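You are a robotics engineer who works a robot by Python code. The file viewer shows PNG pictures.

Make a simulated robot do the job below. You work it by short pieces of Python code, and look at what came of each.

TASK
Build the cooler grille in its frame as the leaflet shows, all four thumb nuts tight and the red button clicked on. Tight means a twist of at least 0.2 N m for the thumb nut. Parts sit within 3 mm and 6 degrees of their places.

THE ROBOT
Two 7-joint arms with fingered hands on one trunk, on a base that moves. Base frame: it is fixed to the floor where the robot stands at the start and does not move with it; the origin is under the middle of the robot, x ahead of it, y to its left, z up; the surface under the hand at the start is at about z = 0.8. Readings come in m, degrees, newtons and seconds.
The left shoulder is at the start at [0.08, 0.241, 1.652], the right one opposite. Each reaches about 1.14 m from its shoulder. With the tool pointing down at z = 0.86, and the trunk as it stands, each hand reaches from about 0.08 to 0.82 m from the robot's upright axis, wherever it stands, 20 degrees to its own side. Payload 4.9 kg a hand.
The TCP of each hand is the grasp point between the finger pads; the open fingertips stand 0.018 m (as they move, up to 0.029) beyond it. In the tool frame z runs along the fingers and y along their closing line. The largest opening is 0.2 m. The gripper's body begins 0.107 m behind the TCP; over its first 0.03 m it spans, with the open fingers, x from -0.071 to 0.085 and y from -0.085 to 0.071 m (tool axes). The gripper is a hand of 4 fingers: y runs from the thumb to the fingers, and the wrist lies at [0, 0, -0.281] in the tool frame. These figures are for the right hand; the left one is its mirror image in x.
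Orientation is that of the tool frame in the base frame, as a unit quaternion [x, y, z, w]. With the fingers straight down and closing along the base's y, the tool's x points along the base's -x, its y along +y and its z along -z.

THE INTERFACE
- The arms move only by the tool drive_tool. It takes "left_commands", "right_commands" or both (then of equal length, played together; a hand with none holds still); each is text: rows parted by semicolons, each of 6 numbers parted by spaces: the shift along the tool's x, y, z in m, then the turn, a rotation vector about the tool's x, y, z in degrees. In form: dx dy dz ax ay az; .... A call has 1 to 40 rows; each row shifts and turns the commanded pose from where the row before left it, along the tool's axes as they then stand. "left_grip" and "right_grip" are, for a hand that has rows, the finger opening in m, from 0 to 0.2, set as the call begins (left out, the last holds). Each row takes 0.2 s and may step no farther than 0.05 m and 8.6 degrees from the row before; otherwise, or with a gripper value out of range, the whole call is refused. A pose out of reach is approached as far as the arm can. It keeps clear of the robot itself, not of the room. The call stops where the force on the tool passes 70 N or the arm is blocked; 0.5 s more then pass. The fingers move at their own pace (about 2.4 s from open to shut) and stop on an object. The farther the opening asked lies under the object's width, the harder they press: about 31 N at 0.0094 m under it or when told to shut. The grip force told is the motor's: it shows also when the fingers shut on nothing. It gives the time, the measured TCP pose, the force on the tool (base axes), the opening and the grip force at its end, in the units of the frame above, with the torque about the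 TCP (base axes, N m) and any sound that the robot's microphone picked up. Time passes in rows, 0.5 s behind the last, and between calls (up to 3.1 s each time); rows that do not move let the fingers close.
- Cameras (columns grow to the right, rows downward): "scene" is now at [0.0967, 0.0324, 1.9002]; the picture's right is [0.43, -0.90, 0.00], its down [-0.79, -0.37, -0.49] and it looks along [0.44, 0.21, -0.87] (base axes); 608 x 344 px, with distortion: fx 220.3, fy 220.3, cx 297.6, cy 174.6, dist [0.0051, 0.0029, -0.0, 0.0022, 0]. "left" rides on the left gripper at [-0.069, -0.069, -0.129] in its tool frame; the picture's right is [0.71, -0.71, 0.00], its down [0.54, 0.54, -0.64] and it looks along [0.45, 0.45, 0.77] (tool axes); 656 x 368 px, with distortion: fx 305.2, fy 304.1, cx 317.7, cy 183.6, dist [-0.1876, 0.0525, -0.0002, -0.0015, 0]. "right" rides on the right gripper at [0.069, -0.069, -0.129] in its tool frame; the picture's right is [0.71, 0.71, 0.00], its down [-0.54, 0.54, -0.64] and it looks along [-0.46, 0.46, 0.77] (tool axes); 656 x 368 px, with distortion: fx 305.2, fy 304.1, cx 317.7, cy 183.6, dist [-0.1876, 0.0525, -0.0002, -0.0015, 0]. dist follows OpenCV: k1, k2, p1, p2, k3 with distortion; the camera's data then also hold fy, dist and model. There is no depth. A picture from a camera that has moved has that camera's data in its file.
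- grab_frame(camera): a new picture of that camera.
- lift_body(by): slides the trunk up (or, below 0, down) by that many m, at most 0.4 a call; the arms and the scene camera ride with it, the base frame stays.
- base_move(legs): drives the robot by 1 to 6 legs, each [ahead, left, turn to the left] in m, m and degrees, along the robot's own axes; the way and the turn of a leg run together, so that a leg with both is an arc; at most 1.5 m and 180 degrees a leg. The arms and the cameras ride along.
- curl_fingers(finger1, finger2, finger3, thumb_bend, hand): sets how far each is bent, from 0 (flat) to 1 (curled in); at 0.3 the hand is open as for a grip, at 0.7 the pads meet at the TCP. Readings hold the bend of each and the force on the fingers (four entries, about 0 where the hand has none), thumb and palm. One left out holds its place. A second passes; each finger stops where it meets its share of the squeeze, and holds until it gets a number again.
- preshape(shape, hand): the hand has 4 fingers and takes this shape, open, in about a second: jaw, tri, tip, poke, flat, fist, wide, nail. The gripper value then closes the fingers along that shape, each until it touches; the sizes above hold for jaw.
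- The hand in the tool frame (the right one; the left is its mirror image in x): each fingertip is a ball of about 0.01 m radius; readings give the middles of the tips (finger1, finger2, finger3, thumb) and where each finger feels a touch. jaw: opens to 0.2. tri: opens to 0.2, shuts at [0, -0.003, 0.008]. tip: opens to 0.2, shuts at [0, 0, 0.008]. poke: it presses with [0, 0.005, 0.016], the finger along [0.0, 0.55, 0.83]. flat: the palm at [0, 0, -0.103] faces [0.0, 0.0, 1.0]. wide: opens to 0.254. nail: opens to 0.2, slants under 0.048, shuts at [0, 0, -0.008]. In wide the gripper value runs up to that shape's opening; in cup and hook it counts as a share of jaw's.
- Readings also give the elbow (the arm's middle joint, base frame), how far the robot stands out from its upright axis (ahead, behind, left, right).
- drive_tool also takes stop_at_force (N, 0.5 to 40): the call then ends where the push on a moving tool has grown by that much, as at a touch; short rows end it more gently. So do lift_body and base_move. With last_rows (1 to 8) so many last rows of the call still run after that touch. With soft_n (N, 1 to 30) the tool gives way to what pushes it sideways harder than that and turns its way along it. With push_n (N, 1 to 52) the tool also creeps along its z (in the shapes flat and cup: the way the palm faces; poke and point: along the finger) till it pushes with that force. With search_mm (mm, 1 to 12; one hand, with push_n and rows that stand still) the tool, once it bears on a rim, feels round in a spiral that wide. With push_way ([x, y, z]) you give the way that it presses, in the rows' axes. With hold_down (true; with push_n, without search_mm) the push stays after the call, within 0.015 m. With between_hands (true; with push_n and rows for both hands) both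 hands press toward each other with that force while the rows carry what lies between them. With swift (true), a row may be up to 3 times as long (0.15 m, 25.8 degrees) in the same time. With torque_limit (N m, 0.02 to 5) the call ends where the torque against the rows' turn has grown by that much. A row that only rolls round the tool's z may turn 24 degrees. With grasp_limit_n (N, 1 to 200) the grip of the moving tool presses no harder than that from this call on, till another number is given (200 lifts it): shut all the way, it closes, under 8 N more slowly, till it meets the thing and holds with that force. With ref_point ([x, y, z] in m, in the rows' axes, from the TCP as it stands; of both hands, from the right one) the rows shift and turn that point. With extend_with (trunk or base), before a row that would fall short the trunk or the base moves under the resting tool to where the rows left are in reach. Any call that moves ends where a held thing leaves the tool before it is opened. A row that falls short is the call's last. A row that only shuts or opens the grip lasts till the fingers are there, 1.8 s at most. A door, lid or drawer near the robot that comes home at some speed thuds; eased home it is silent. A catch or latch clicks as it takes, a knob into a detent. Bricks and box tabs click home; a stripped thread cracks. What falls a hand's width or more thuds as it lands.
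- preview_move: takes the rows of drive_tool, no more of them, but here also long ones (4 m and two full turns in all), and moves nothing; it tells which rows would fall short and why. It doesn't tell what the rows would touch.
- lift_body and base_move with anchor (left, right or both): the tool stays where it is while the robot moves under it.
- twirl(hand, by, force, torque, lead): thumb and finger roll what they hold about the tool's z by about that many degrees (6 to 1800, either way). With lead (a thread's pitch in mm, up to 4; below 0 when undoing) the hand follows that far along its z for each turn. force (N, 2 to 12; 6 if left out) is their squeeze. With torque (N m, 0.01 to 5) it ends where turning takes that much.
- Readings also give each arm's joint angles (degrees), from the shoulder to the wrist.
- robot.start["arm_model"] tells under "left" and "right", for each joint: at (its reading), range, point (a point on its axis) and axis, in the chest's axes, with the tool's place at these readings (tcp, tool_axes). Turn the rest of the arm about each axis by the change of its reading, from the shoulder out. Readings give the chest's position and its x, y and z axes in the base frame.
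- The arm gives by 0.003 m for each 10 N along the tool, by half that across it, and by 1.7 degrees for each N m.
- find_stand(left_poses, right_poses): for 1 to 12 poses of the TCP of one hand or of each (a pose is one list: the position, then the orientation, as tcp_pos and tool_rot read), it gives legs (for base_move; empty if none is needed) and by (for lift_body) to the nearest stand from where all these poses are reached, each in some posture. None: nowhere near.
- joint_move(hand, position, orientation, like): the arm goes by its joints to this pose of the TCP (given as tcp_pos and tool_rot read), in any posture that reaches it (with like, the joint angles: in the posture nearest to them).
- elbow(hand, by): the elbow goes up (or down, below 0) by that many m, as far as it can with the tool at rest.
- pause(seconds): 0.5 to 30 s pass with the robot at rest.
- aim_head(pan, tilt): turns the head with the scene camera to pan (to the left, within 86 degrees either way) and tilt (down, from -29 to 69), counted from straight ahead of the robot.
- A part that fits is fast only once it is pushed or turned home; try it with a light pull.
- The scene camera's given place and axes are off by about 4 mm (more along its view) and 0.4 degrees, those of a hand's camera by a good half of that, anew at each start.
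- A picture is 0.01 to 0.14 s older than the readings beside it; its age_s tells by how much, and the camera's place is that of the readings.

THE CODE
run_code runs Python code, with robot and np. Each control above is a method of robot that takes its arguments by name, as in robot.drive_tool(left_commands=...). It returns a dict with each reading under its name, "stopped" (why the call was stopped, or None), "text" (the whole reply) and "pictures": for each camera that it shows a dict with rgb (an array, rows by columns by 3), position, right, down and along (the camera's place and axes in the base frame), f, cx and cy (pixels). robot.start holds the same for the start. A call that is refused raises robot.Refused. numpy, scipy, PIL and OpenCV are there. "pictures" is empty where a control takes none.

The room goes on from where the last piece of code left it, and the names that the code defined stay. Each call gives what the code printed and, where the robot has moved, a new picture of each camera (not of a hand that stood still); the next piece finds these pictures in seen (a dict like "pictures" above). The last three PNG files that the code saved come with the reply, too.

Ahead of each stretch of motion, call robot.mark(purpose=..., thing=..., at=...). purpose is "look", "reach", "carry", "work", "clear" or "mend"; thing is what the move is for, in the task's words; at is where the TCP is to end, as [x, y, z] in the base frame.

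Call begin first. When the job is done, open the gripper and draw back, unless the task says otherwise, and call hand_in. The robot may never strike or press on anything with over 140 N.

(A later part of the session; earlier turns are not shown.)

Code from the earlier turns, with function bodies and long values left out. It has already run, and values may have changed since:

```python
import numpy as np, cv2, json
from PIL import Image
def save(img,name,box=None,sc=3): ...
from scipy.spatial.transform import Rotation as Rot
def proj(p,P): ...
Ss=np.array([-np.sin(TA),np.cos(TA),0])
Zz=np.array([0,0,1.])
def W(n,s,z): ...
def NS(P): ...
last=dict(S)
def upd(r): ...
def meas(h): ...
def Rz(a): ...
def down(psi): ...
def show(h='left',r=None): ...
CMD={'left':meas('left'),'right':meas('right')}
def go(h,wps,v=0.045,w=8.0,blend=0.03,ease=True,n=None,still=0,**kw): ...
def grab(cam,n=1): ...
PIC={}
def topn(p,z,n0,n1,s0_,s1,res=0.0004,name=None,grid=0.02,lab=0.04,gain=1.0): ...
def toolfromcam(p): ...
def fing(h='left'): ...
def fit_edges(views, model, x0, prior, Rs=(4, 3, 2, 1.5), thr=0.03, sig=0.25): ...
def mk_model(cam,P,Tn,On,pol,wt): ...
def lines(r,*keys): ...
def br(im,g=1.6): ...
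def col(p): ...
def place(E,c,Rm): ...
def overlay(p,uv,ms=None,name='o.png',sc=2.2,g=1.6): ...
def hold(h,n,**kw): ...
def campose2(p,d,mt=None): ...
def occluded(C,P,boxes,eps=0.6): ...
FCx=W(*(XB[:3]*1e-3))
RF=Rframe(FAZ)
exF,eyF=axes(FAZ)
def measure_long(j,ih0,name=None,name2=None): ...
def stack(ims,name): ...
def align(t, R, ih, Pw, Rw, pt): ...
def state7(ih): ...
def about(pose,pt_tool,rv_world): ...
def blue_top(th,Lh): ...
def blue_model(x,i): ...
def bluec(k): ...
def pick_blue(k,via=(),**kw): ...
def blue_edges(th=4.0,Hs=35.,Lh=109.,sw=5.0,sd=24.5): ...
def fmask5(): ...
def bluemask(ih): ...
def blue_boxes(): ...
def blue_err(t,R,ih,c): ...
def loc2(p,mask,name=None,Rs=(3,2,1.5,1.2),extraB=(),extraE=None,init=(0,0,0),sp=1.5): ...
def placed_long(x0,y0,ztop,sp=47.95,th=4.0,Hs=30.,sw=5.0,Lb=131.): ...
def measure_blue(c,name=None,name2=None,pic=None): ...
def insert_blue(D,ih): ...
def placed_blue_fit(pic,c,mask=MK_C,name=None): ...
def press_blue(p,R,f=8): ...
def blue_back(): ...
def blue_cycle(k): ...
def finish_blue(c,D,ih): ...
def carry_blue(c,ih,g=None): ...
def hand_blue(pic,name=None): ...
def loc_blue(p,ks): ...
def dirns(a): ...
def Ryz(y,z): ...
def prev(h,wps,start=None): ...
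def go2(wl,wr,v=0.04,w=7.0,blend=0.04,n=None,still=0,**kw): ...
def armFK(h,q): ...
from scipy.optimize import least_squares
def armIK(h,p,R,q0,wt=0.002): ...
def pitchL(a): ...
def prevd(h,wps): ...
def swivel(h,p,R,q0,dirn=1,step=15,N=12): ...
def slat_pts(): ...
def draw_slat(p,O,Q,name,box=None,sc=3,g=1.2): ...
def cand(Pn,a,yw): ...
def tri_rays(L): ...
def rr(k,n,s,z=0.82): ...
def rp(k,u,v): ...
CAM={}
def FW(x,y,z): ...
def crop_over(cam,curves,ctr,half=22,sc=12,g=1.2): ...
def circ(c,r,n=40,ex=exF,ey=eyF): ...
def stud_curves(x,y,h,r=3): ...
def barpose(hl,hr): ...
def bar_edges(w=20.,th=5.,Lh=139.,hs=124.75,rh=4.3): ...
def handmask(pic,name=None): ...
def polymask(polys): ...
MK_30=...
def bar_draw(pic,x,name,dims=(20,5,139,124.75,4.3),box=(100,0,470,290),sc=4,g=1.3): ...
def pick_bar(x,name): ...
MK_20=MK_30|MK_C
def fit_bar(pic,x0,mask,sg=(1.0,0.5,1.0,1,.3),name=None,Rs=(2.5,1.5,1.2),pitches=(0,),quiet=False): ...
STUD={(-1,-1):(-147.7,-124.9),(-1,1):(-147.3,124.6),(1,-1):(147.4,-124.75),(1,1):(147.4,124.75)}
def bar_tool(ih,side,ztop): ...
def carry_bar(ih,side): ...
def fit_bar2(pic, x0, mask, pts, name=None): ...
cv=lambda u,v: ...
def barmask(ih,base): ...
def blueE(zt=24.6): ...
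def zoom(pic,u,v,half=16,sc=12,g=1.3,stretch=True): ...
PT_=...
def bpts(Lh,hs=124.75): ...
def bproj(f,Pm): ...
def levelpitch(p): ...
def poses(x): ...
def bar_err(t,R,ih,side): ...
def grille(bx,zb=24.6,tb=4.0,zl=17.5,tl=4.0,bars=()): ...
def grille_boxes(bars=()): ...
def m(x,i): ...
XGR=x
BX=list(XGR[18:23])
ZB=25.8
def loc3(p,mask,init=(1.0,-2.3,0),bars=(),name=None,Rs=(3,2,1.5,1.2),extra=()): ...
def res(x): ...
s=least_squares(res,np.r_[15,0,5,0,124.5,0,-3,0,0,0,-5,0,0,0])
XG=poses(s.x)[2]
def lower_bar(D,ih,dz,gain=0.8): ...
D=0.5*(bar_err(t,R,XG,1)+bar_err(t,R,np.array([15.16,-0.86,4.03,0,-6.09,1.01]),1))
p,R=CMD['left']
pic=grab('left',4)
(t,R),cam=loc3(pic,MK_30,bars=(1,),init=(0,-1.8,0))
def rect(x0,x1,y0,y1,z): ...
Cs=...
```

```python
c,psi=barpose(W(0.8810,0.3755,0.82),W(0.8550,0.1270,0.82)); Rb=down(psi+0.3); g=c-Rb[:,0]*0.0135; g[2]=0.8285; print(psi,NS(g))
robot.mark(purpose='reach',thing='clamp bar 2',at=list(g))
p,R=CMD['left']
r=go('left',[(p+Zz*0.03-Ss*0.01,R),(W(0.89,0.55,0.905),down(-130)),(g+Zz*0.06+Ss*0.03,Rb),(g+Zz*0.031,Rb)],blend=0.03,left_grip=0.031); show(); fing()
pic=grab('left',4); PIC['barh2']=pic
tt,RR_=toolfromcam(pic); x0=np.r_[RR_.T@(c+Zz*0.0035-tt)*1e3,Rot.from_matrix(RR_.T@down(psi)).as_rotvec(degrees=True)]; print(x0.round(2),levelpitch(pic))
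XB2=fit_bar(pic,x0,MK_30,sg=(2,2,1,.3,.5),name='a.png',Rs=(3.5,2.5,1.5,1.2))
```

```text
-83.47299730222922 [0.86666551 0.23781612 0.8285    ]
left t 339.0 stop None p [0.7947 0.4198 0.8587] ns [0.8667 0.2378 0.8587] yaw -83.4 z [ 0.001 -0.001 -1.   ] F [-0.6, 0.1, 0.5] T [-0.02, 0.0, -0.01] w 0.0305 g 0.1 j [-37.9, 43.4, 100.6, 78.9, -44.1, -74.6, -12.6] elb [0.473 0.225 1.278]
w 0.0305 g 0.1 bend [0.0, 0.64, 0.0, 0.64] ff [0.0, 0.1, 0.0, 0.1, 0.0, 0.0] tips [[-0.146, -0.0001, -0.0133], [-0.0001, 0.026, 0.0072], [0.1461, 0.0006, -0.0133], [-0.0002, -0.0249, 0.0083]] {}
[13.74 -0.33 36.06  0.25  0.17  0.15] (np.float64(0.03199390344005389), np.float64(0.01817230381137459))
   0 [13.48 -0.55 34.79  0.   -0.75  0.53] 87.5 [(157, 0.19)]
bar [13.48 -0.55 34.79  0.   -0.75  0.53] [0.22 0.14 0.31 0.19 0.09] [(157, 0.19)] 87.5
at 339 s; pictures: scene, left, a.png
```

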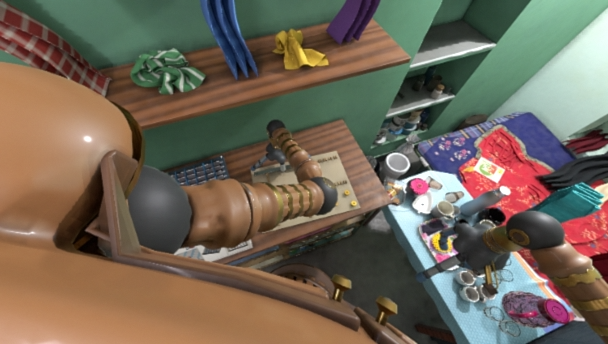

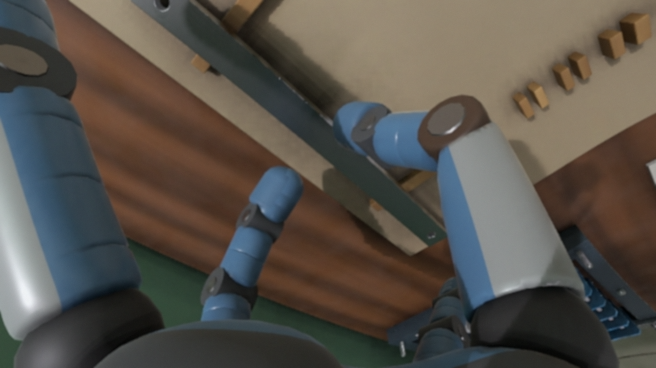

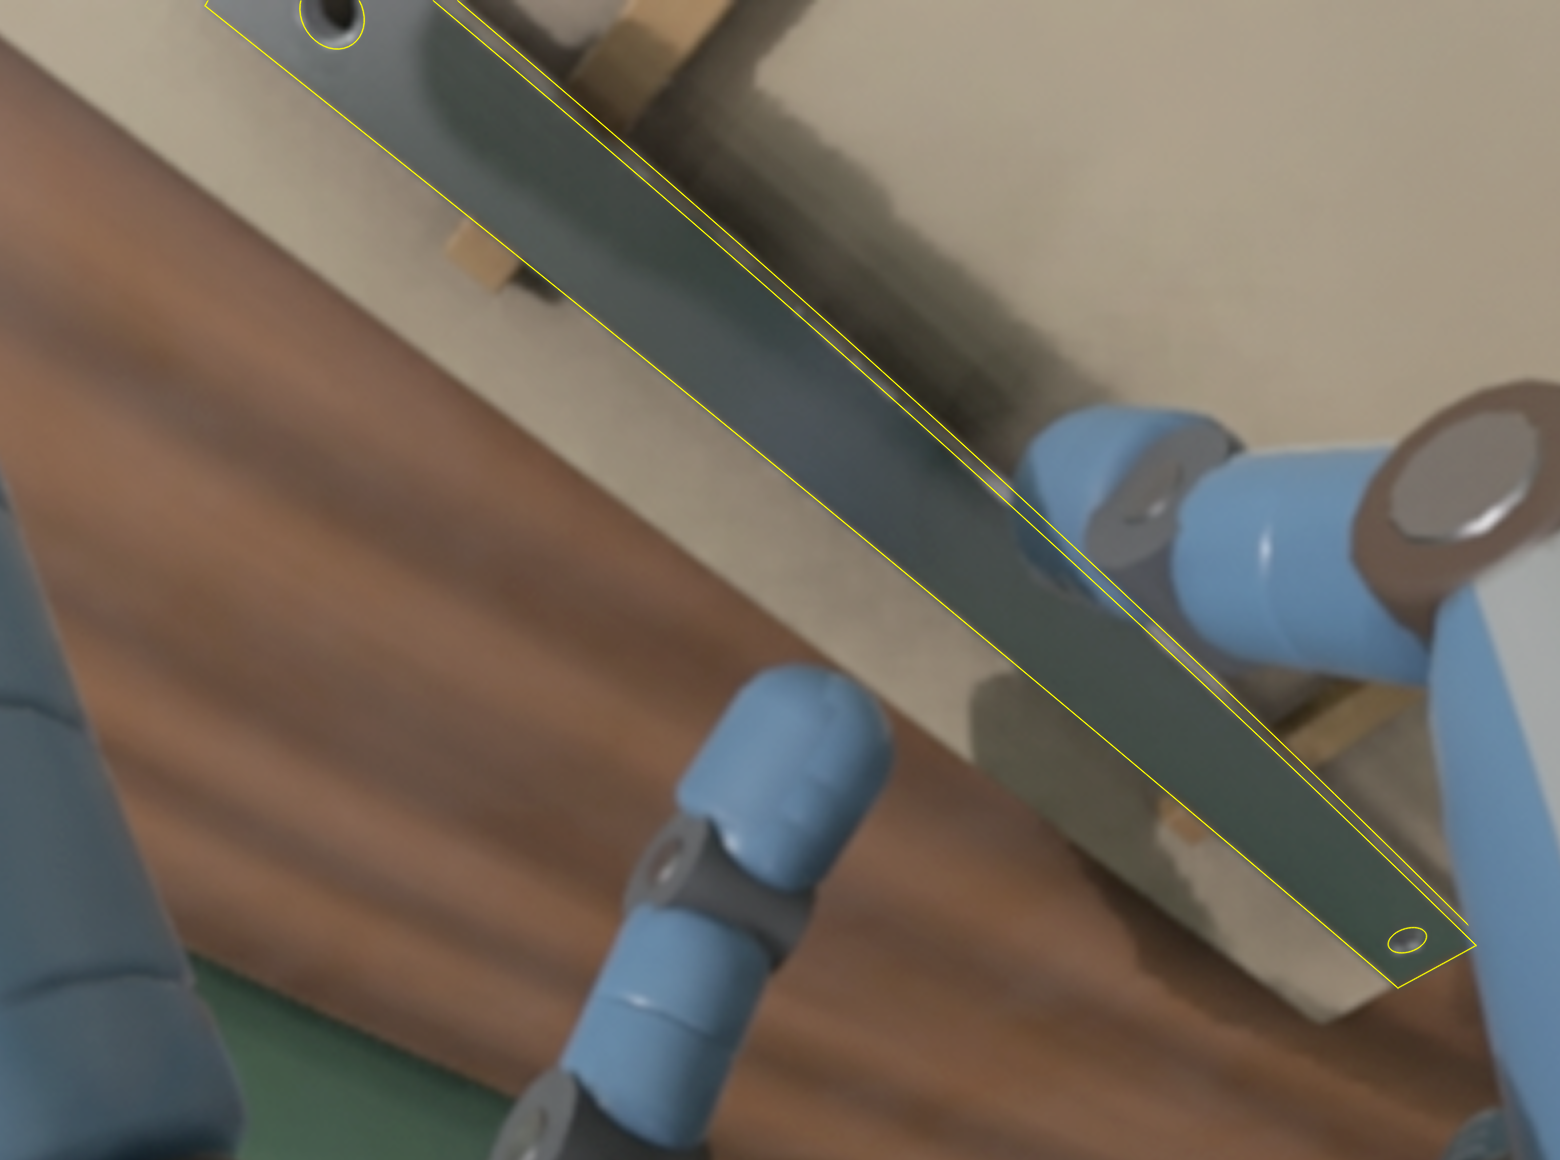

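```python
p,R=CMD['left']; Rn=R@Rot.from_rotvec([0,0,0.2],degrees=True).as_matrix()
r=go('left',[(p+R@np.array([0,0,0.0308]),Rn)],v=0.007,ease=False,stop_at_force=3); show(); fing()
assert meas('left')[0][2]<0.830
r=hold('left',3,left_grip=0.009); show(); fing()
r=upd(robot.curl_fingers(finger1=0,finger3=0,hand='left')); fing()
assert min(last['left_finger forces'][1],last['left_finger forces'][4])>10
pic=grab('left',4); PIC['barg3']=pic
XG=fit_bar(pic,[13.5,-0.4,3.5,0,-0.3,0.3],MK_20,sg=(1.5,0.7,1,.3,.5))
robot.mark(purpose='carry',thing='clamp bar 2',at=list(FW(-147.4,-15,12)))
ihg=XG.copy(); ihg[4]-=3.5; ihg[2]+=1
carry_bar(ihg,-1)
pic=grab('left',4); PIC['barp4']=pic; save(br(pic['rgb'],1.2),'a.png',(60,0,480,300),3.3)
rows=[]
for k,(a,b,c) in {'barg3':((132,14),(440,268),(98,14)),'barp4':((124,20),(436,260),(86,18))}.items():
    rows.append(np.hstack([zoom(PIC[k],*a),zoom(PIC[k],*b),zoom(PIC[k],*c)]))
Image.fromarray(np.vstack(rows)).save('b.png')
```

```text
left t 340.8 stop None p [0.7954 0.4179 0.8277] ns [0.867  0.2358 0.8277] yaw -83.4 z [ 0.  0. -1.] F [0.0, 0.0, 0.7] T [-0.01, 0.0, 0.0] w 0.0307 g 0.0 j [-35.8, 41.9, 99.7, 73.4, -43.8, -71.2, -10.5] elb [0.481 0.239 1.271]
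w 0.0307 g 0.0 bend [0.0, 0.64, 0.0, 0.64] ff [0.1, 0.1, 0.1, 0.1, 0.1, 0.1] tips [[-0.146, -0.0001, -0.0133], [0.0, 0.0257, 0.0084], [0.1461, 0.0006, -0.0133], [-0.0002, -0.0249, 0.0083]] {}
left t 341.9 stop None p [0.7951 0.4174 0.8278] ns [0.8666 0.2354 0.8278] yaw -83.4 z [ 0.  0. -1.] F [-0.5, -0.4, -0.1] T [0.08, 0.04, 0.0] w 0.0222 g 30.9 j [-35.9, 41.8, 99.8, 73.5, -43.7, -71.1, -10.5] elb [0.481 0.239 1.27 ]
w 0.0222 g 30.9 bend [0.16, 0.68, 0.16, 0.66] ff [1.2, 25.8, 1.0, 0.0, 25.9, 0.0] tips [[-0.1298, 0.0, -0.0019], [-0.0002, 0.0161, 0.0065], [0.1313, 0.0004, -0.0018], [-0.0003, -0.0172, 0.006]] {'left_touch': [[-0.1226, 0.0009, 0.003], [0.0, 0.0109, 0.0068], [0.1313, -0.0002, 0.0075], [-0.0004, -0.0105, 0.0051]]}
w 0.1264 g 26.3 bend [0.0, 0.68, 0.05, 0.66] ff [0.0, 25.9, 0.0, 0.1, 25.8, 0.1] tips [[-0.1391, -0.0002, -0.0084], [-0.0002, 0.0161, 0.0065], [0.1395, 0.0, -0.008], [-0.0003, -0.0172, 0.006]] {'left_touch': [None, [0.0006, 0.0112, 0.0057], None, [0.0012, -0.0098, 0.0059]]}
   0 [14.07 -1.33  1.43  0.   -1.21  0.68] 81.3 [(139, 0.16)]
bar [14.07 -1.33  1.43  0.   -1.21  0.68] [0.15 0.22 0.38 0.23 0.13] [(139, 0.16)] 81.3
(14, 'every row is in reach')
left t 347.2 stop None p [0.77   0.7112 0.86  ] ns [0.9057 0.5277 0.86  ] yaw -165.1 z [ 0.078  0.02  -0.997] F [0.2, 0.1, -1.5] T [0.01, 0.0, 0.05] w 0.1256 g 26.1 j [-22.2, 15.3, 83.9, 88.8, -13.9, -85.8, -103.8] elb [0.482 0.426 1.178]
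w 0.1256 g 26.1 bend [0.03, 0.68, 0.04, 0.66] ff [0.0, 25.9, 0.0, 0.1, 26.0, 0.0] tips [[-0.1396, 0.0003, -0.0067], [-0.0002, 0.0161, 0.0065], [0.1395, 0.0, -0.008], [-0.0003, -0.0172, 0.006]] {'left_touch': [None, [0.0, 0.011, 0.0064], None, [-0.0001, -0.01, 0.0062]]}
at 347 s; pictures: scene, left, a.png, b.png
```

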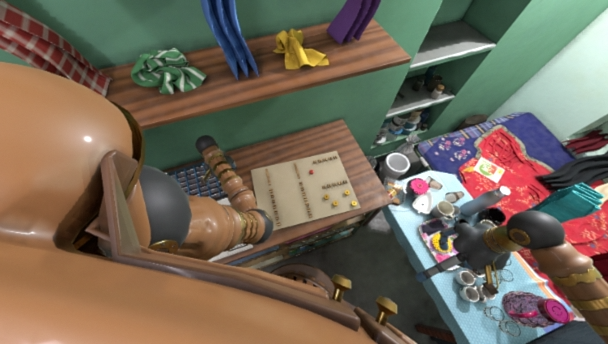

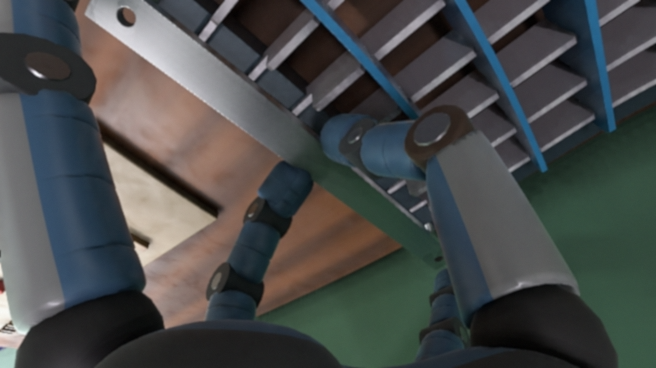

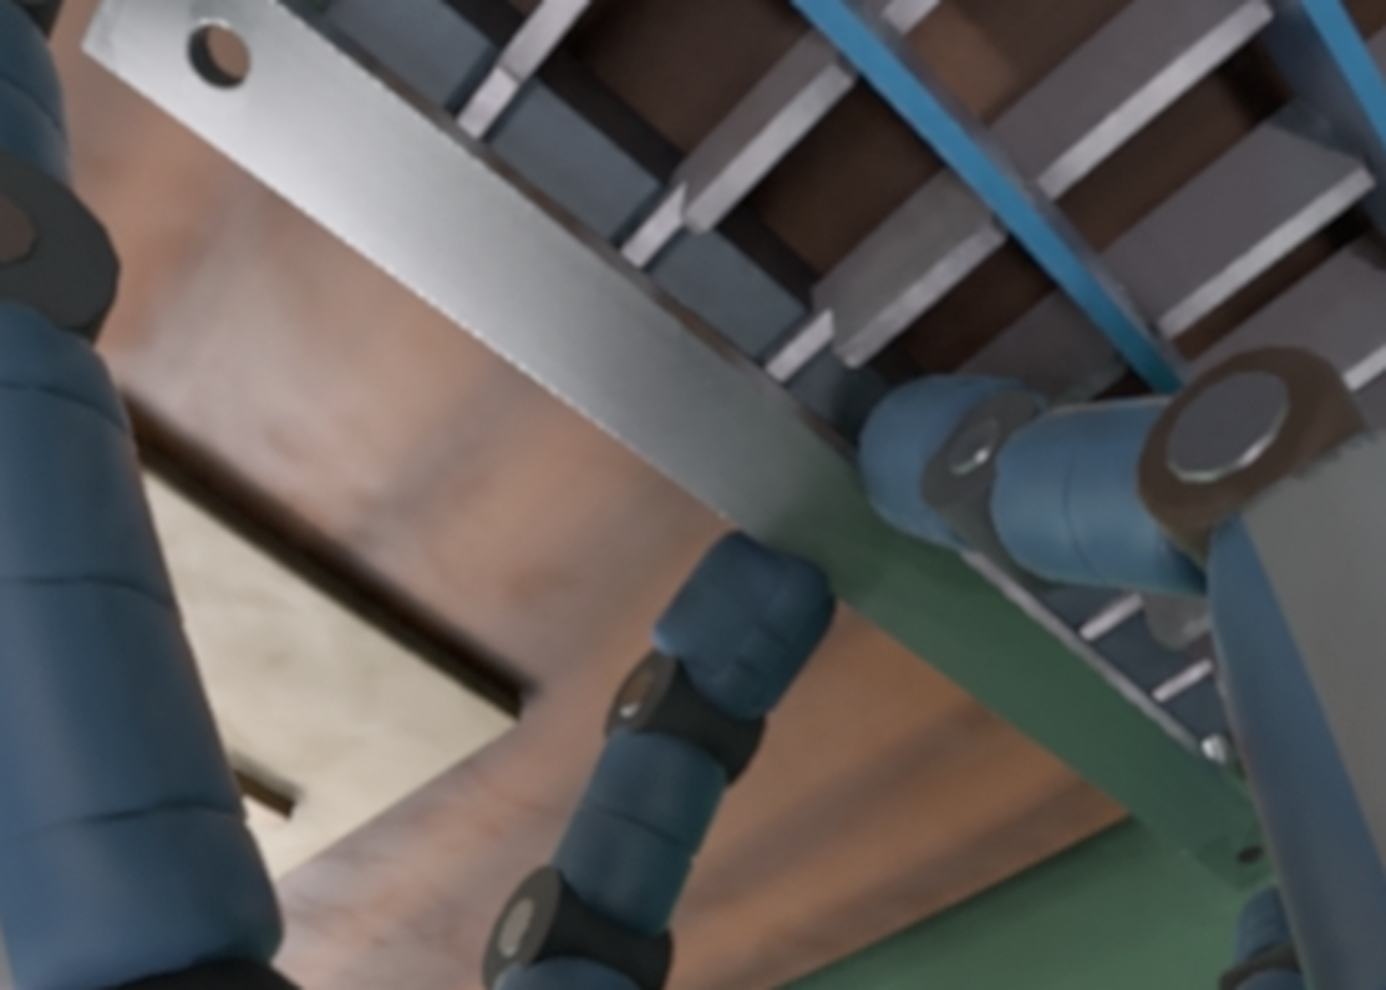

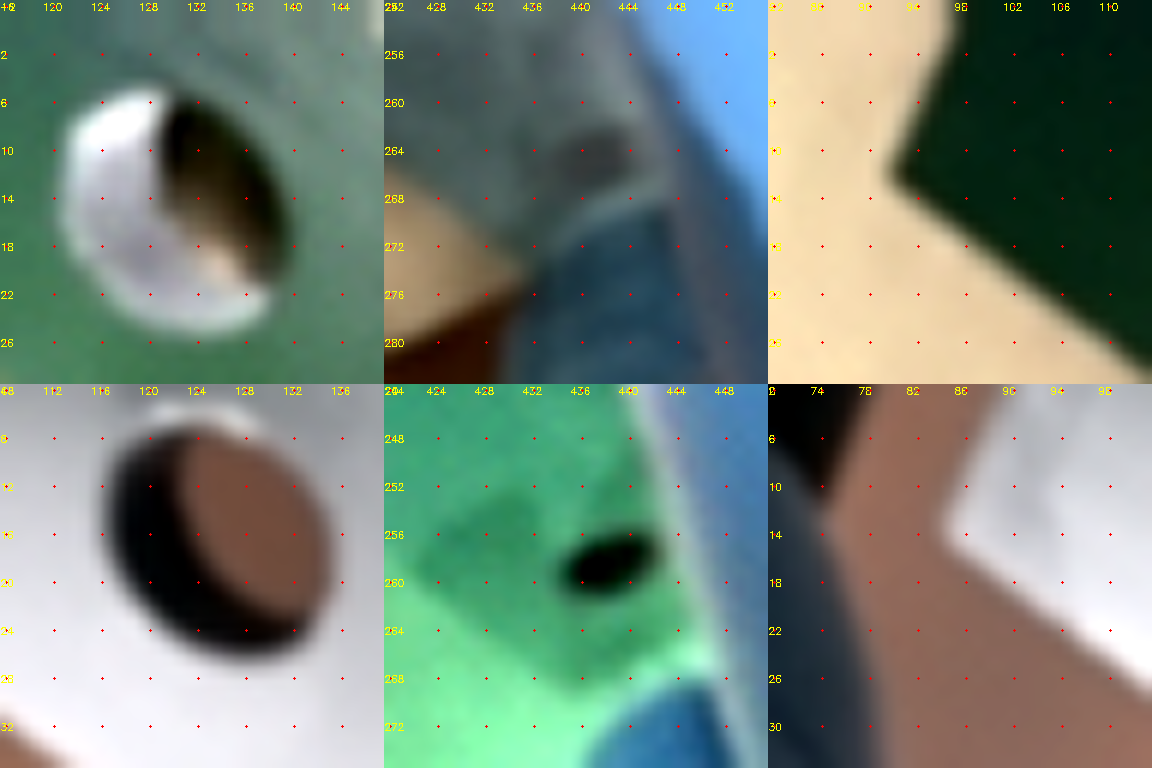

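```python
PT_['barg3']=[(130.1,15.2),(440.3,265.4),(438.0,276.5),(91.0,12.4)]; PT_['barp4']=[(125.7,16.6),(438.2,258.5),(435.6,269.7),(84.0,14.3)]
lp,lr=levelpitch(PIC['barg3'])
def poses2(x):
    f0=np.r_[x[:3],lr,lp+x[4],x[3]]; piv=np.array([-2,0,4.8]); a=x[5:9]; Q=Rot.from_rotvec([0,a[0],a[1]],degrees=True)
    return f0,np.r_[piv+Q.apply(f0[:3]-piv)+[0,a[2],a[3]],(Q*Rot.from_rotvec(f0[3:],degrees=True)).as_rotvec(degrees=True)]
def res(x):
    r=[(bproj(f,bpts(138.5,125.3))-PT_[k]).ravel()/0.4 for f,k in zip(poses2(x),('barg3','barp4'))]
    return np.r_[np.concatenate(r),(x[4]+0.3)/0.4,x[6]/0.25,x[7]/0.3,x[8]/0.5]
s=least_squares(res,np.r_[14,0,3,0,0,-3,0,0,0]); print(s.x.round(2),(s.fun[:16]*0.4).round(1)); XG=poses2(s.x)[1]; print(XG.round(2))
(t,R),cam=loc3(PIC['barp4'],barmask(XG,MK_20),bars=(1,),name='a.png')
D=bar_err(t,R,XG,-1); print(D.round(2))
```

```text
[14.31 -0.49  2.29  0.99 -1.4  -2.6   0.16 -0.31  0.08] [-0.4 -0.1  0.7  0.1 -0.5  0.   0.4 -0.1 -0.6  0.3  0.4  0.3 -0.5 -0.3  0.5 -0.1]
[14.4  -0.76  3.12 -0.16 -4.08  1.15]
frame [ 1.86 -2.18  0.54  0.05 -0.01 -0.09] [0.08 0.06 0.2 ] [(173, 0.19)] 80.7
[[-0.36  1.39  5.04]
 [-2.32  1.37  7.83]]
at 347 s; pictures: a.png
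```

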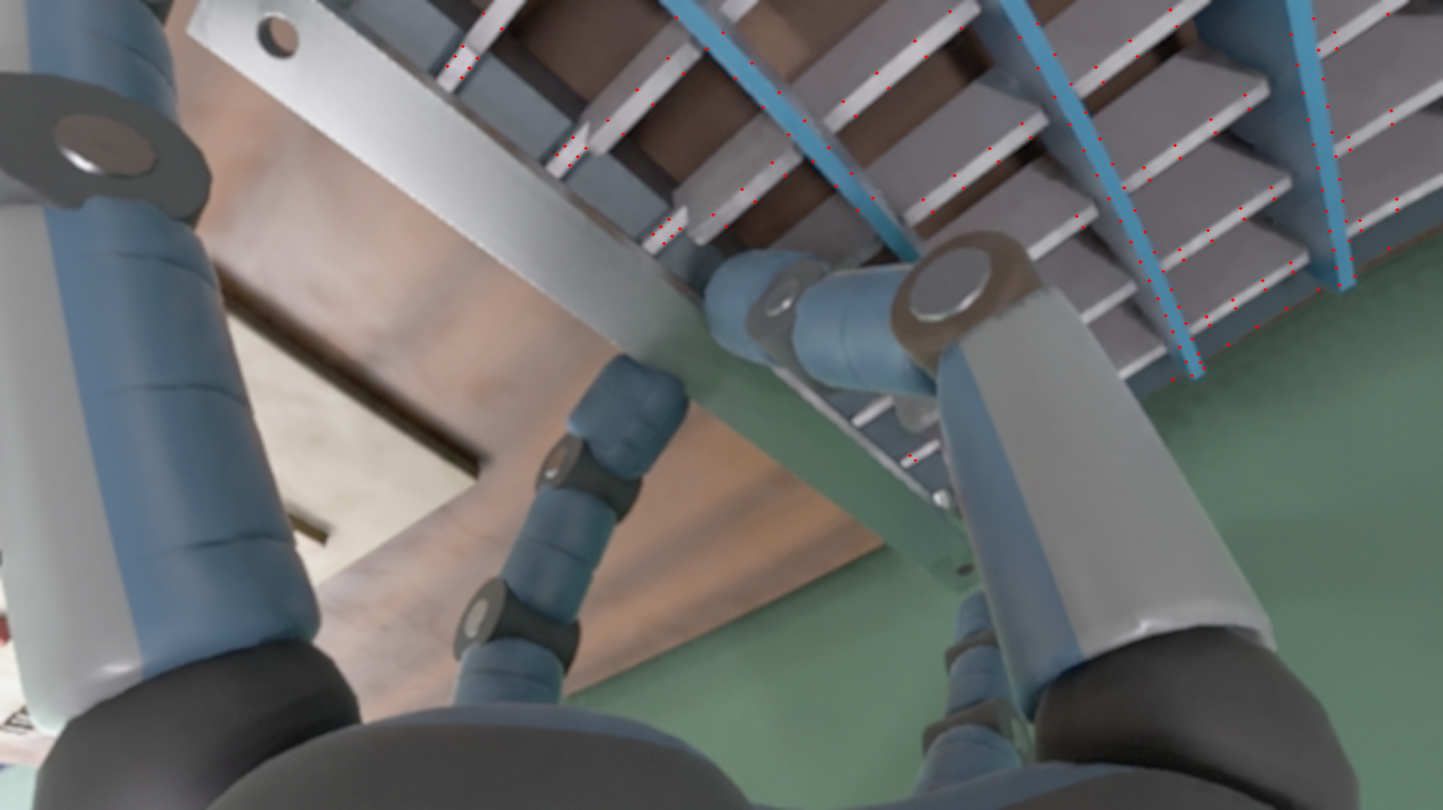

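```python
lower_bar(D,XG,0.018)
pic=grab('left',4); PIC['barp5']=pic; save(br(pic['rgb'],1.2),'a.png',(60,0,480,300),3.3)
Image.fromarray(np.hstack([zoom(pic,126,20,20,12),zoom(pic,436,260,20,12)])).save('b.png')
```

```text
turn 0.36 shift [ 1.34 -1.38]
left t 348.8 stop None p [0.7705 0.713  0.8418] ns [0.9066 0.5293 0.8418] yaw -165.1 z [ 0.078  0.02  -0.997] F [1.2, 0.5, -0.1] T [0.04, 0.0, -0.03] w 0.1256 g 26.4 j [-21.6, 14.8, 83.6, 86.4, -13.5, -83.5, -103.5] elb [0.483 0.429 1.176]
w 0.1256 g 26.4 bend [0.03, 0.68, 0.04, 0.66] ff [0.0, 26.0, 0.1, 0.1, 26.8, 0.1] tips [[-0.1396, 0.0003, -0.0067], [-0.0002, 0.0161, 0.0065], [0.1395, 0.0, -0.008], [-0.0003, -0.0172, 0.006]] {'left_touch': [None, [-0.0007, 0.0104, 0.0059], None, [0.0002, -0.0109, 0.0053]]}
[]
at 349 s; pictures: scene, left, a.png, b.png
```

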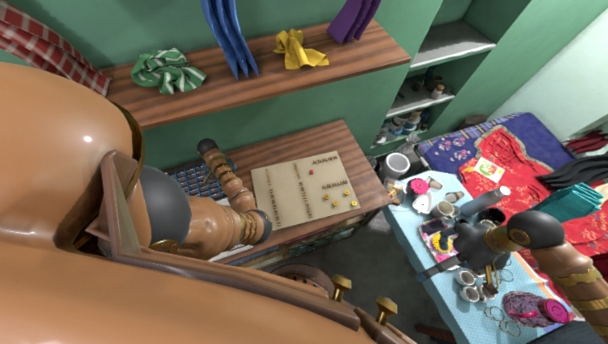

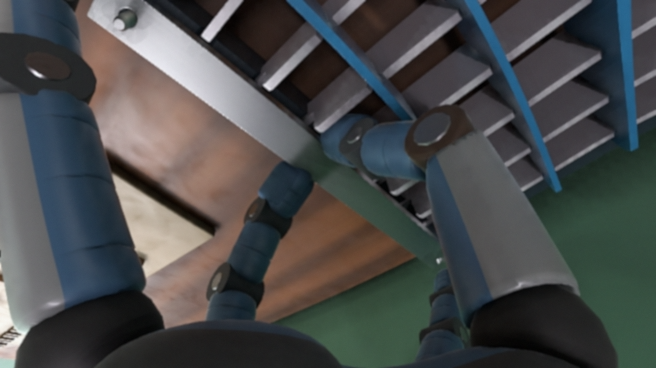

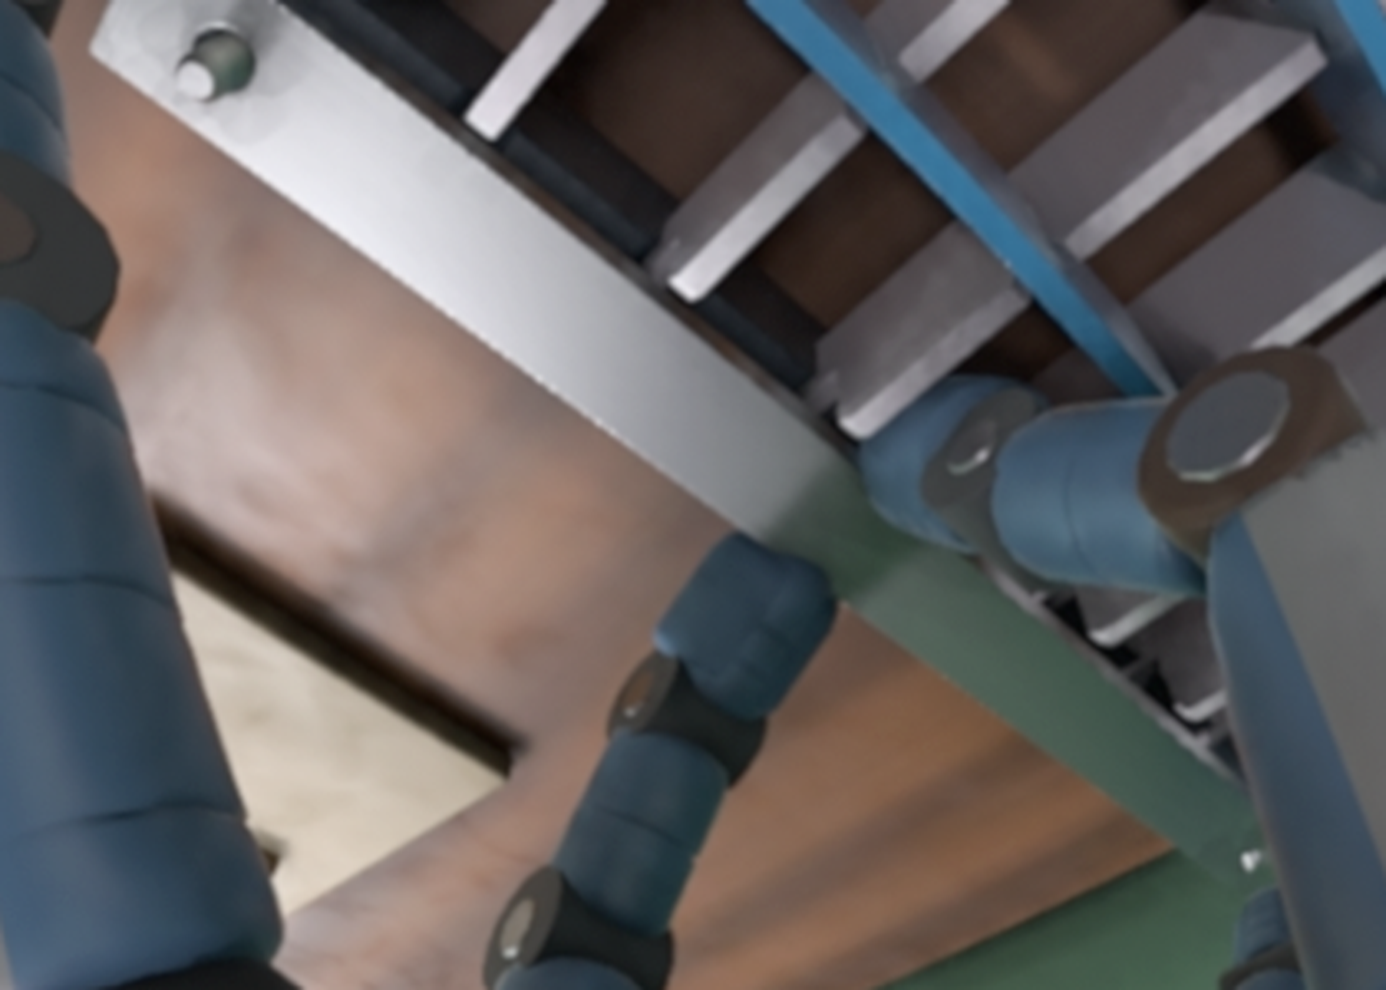

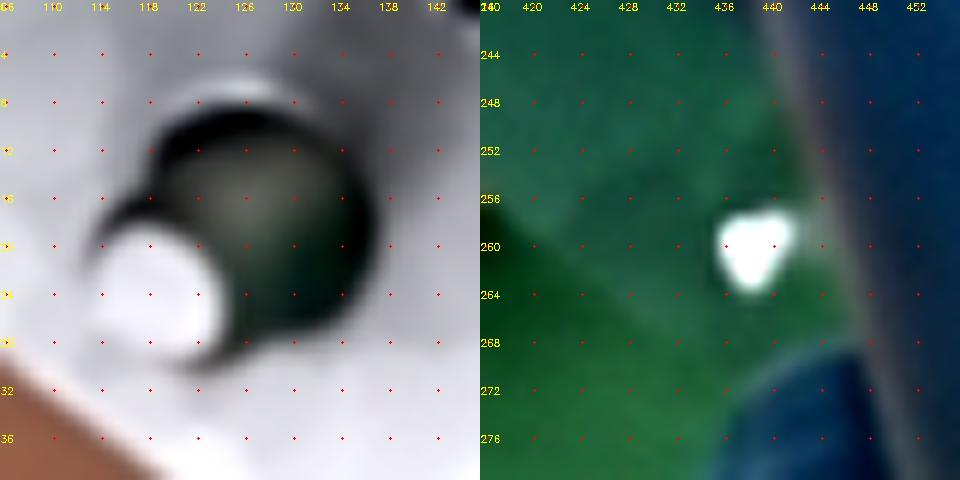

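```python
p,R=CMD['left']; robot.mark(purpose='clear',thing='clamp bar 2',at=list(p+Zz*0.03))
r=go('left',[(p-Zz*0.002,R)],n=1,ease=False,stop_at_force=3); p,R=CMD['left']
r=go('left',[(p-exF*0.001+Zz*0.001,R)],n=2,still=1,left_grip=0.026); fing()
r=go('left',[(p+Zz*0.04,R)],v=0.015); show(); fing()
pic=grab('left',4); PIC['barp6']=pic; save(br(pic['rgb'],1.2),'a.png',None,2.2)
(t,R),cam=loc3(pic,MK_30,bars=(1,-1)); CAM['barp6']=cam
Cs=[(rect(-137.4,-157.4,-138.4,138.4,5.5),(255,255,0))]+[(circ(FW(*STUD[-1,sy],z),0.003),(255,0,0)) for sy in (-1,1) for z in (5.5,20)]
Image.fromarray(np.hstack([crop_over(cam,Cs,FW(-147,-120,10),35,10,1.3),crop_over(cam,Cs,FW(-147,120,10),35,10,1.3)])).save('b.png')
NUT0=[W(0.547,-0.03,0.815),W(0.61,-0.025,0.815),W(0.577,0.06,0.815),W(0.628,0.088,0.815)]
for k in PIC:
    p=PIC[k]
    if p['rgb'].shape[1]!=656: continue
    v=[(i,proj(p,P).round(0).tolist(),round(float(np.linalg.norm(P-p['position'])),2)) for i,P in enumerate(NUT0) if 10<proj(p,P)[0]<646 and 10<proj(p,P)[1]<358]
    if v: print(k,v)
```

```text
w 0.0257 g 0.1 bend [0.0, 0.65, 0.0, 0.65] ff [0.0, 0.0, 0.0, 0.0, 0.1, 0.0] tips [[-0.1451, 0.0004, -0.0121], [-0.0005, 0.0218, 0.0082], [0.145, -0.0004, -0.0116], [0.0002, -0.0217, 0.0079]] {}
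left t 352.3 stop None p [0.7687 0.7125 0.8794] ns [0.9047 0.5292 0.8794] yaw -164.9 z [ 0.078  0.02  -0.997] F [0.5, -0.1, 0.9] T [-0.02, -0.01, 0.03] w 0.026 g 0.1 j [-23.3, 15.0, 84.3, 91.7, -13.8, -88.5, -103.8] elb [0.481 0.426 1.177]
w 0.026 g 0.1 bend [0.0, 0.65, 0.0, 0.65] ff [0.0, 0.1, 0.0, 0.0, 0.1, 0.1] tips [[-0.1456, -0.0005, -0.0123], [-0.0002, 0.0228, 0.0079], [0.1469, 0.0002, -0.013], [0.0002, -0.0217, 0.0079]] {}
frame [ 2.93 -2.6  -0.01  0.28  0.04 -0.04] [0.12 0.07 0.22] [(206, 0.22)] 78.5
m0 [(3, [202.0, 28.0], 0.45)]
b0 [(0, [49.0, 19.0], 0.34), (1, [121.0, 57.0], 0.31)]
b1 [(1, [88.0, 78.0], 0.28)]
bh [(1, [91.0, 70.0], 0.29)]
bar2 [(1, [14.0, 190.0], 0.51), (3, [48.0, 147.0], 0.41)]
at 352 s; pictures: scene, left, a.png, b.png
```

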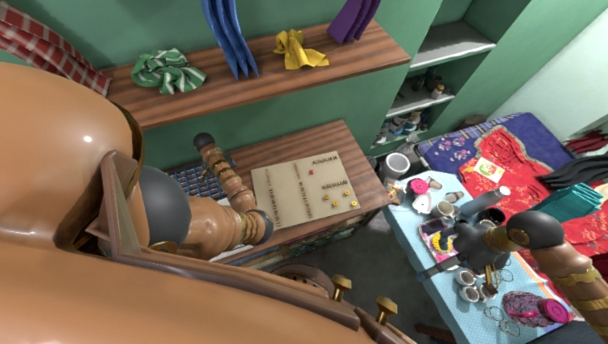

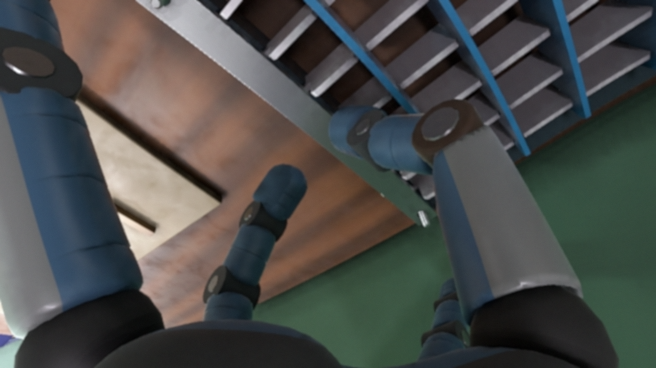

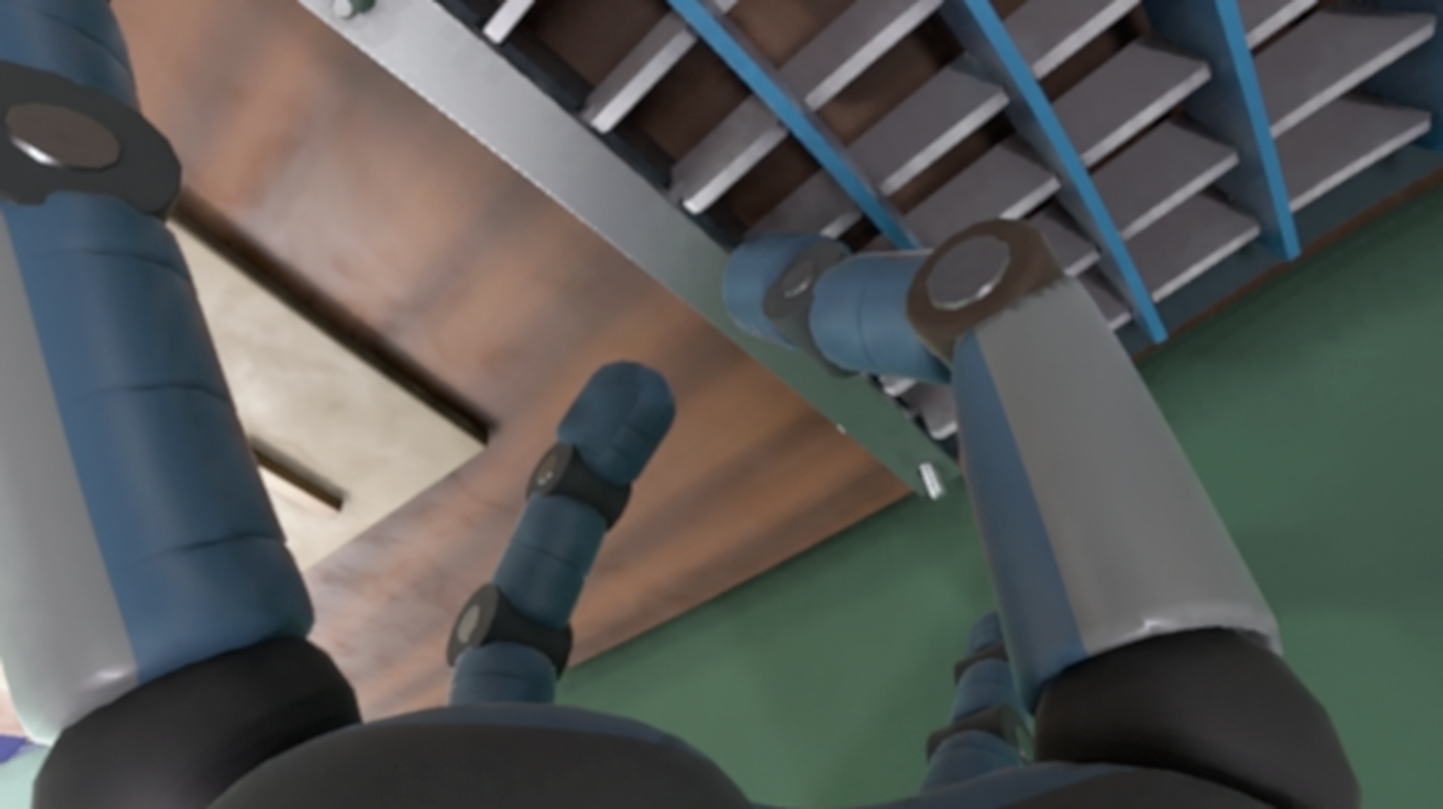

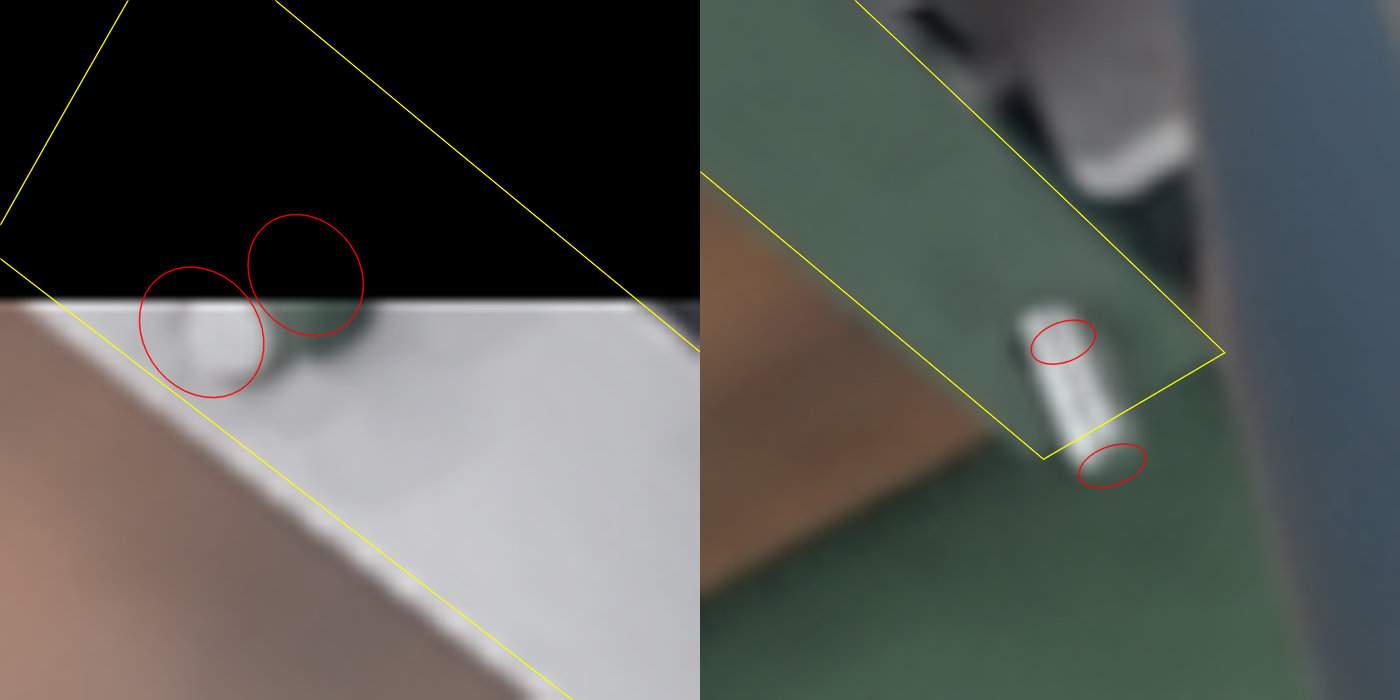

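```python
ps=grab('scene',6); pr=grab('right',6); PIC['sc4']=ps; PIC['r4']=pr
ims=[zoom(PIC['b0'],121,57,30,7,stretch=False),zoom(PIC['b1'],88,78,30,7,stretch=False),zoom(PIC['m0'],202,30,30,7,stretch=False)]
u=proj(pr,NUT0[0]).astype(int); u2=proj(ps,np.mean(NUT0,0)).astype(int)
ims2=[zoom(PIC['b0'],49,30,30,7,stretch=False),zoom(pr,u[0]+10,u[1]+10,30,7,stretch=False),zoom(ps,u2[0],u2[1],30,7,stretch=False)]
Image.fromarray(np.vstack([np.hstack(ims),np.hstack(ims2)])).save('a.png')
save(br(PIC['leaf']['rgb'],1.1),'b.png',None,2.2)
im=topn(ps,0.818,0.5,0.92,-0.12,0.2,0.0004,'c.png',grid=0.02)
```

```text
at 352 s; pictures: a.png, b.png, c.png
```

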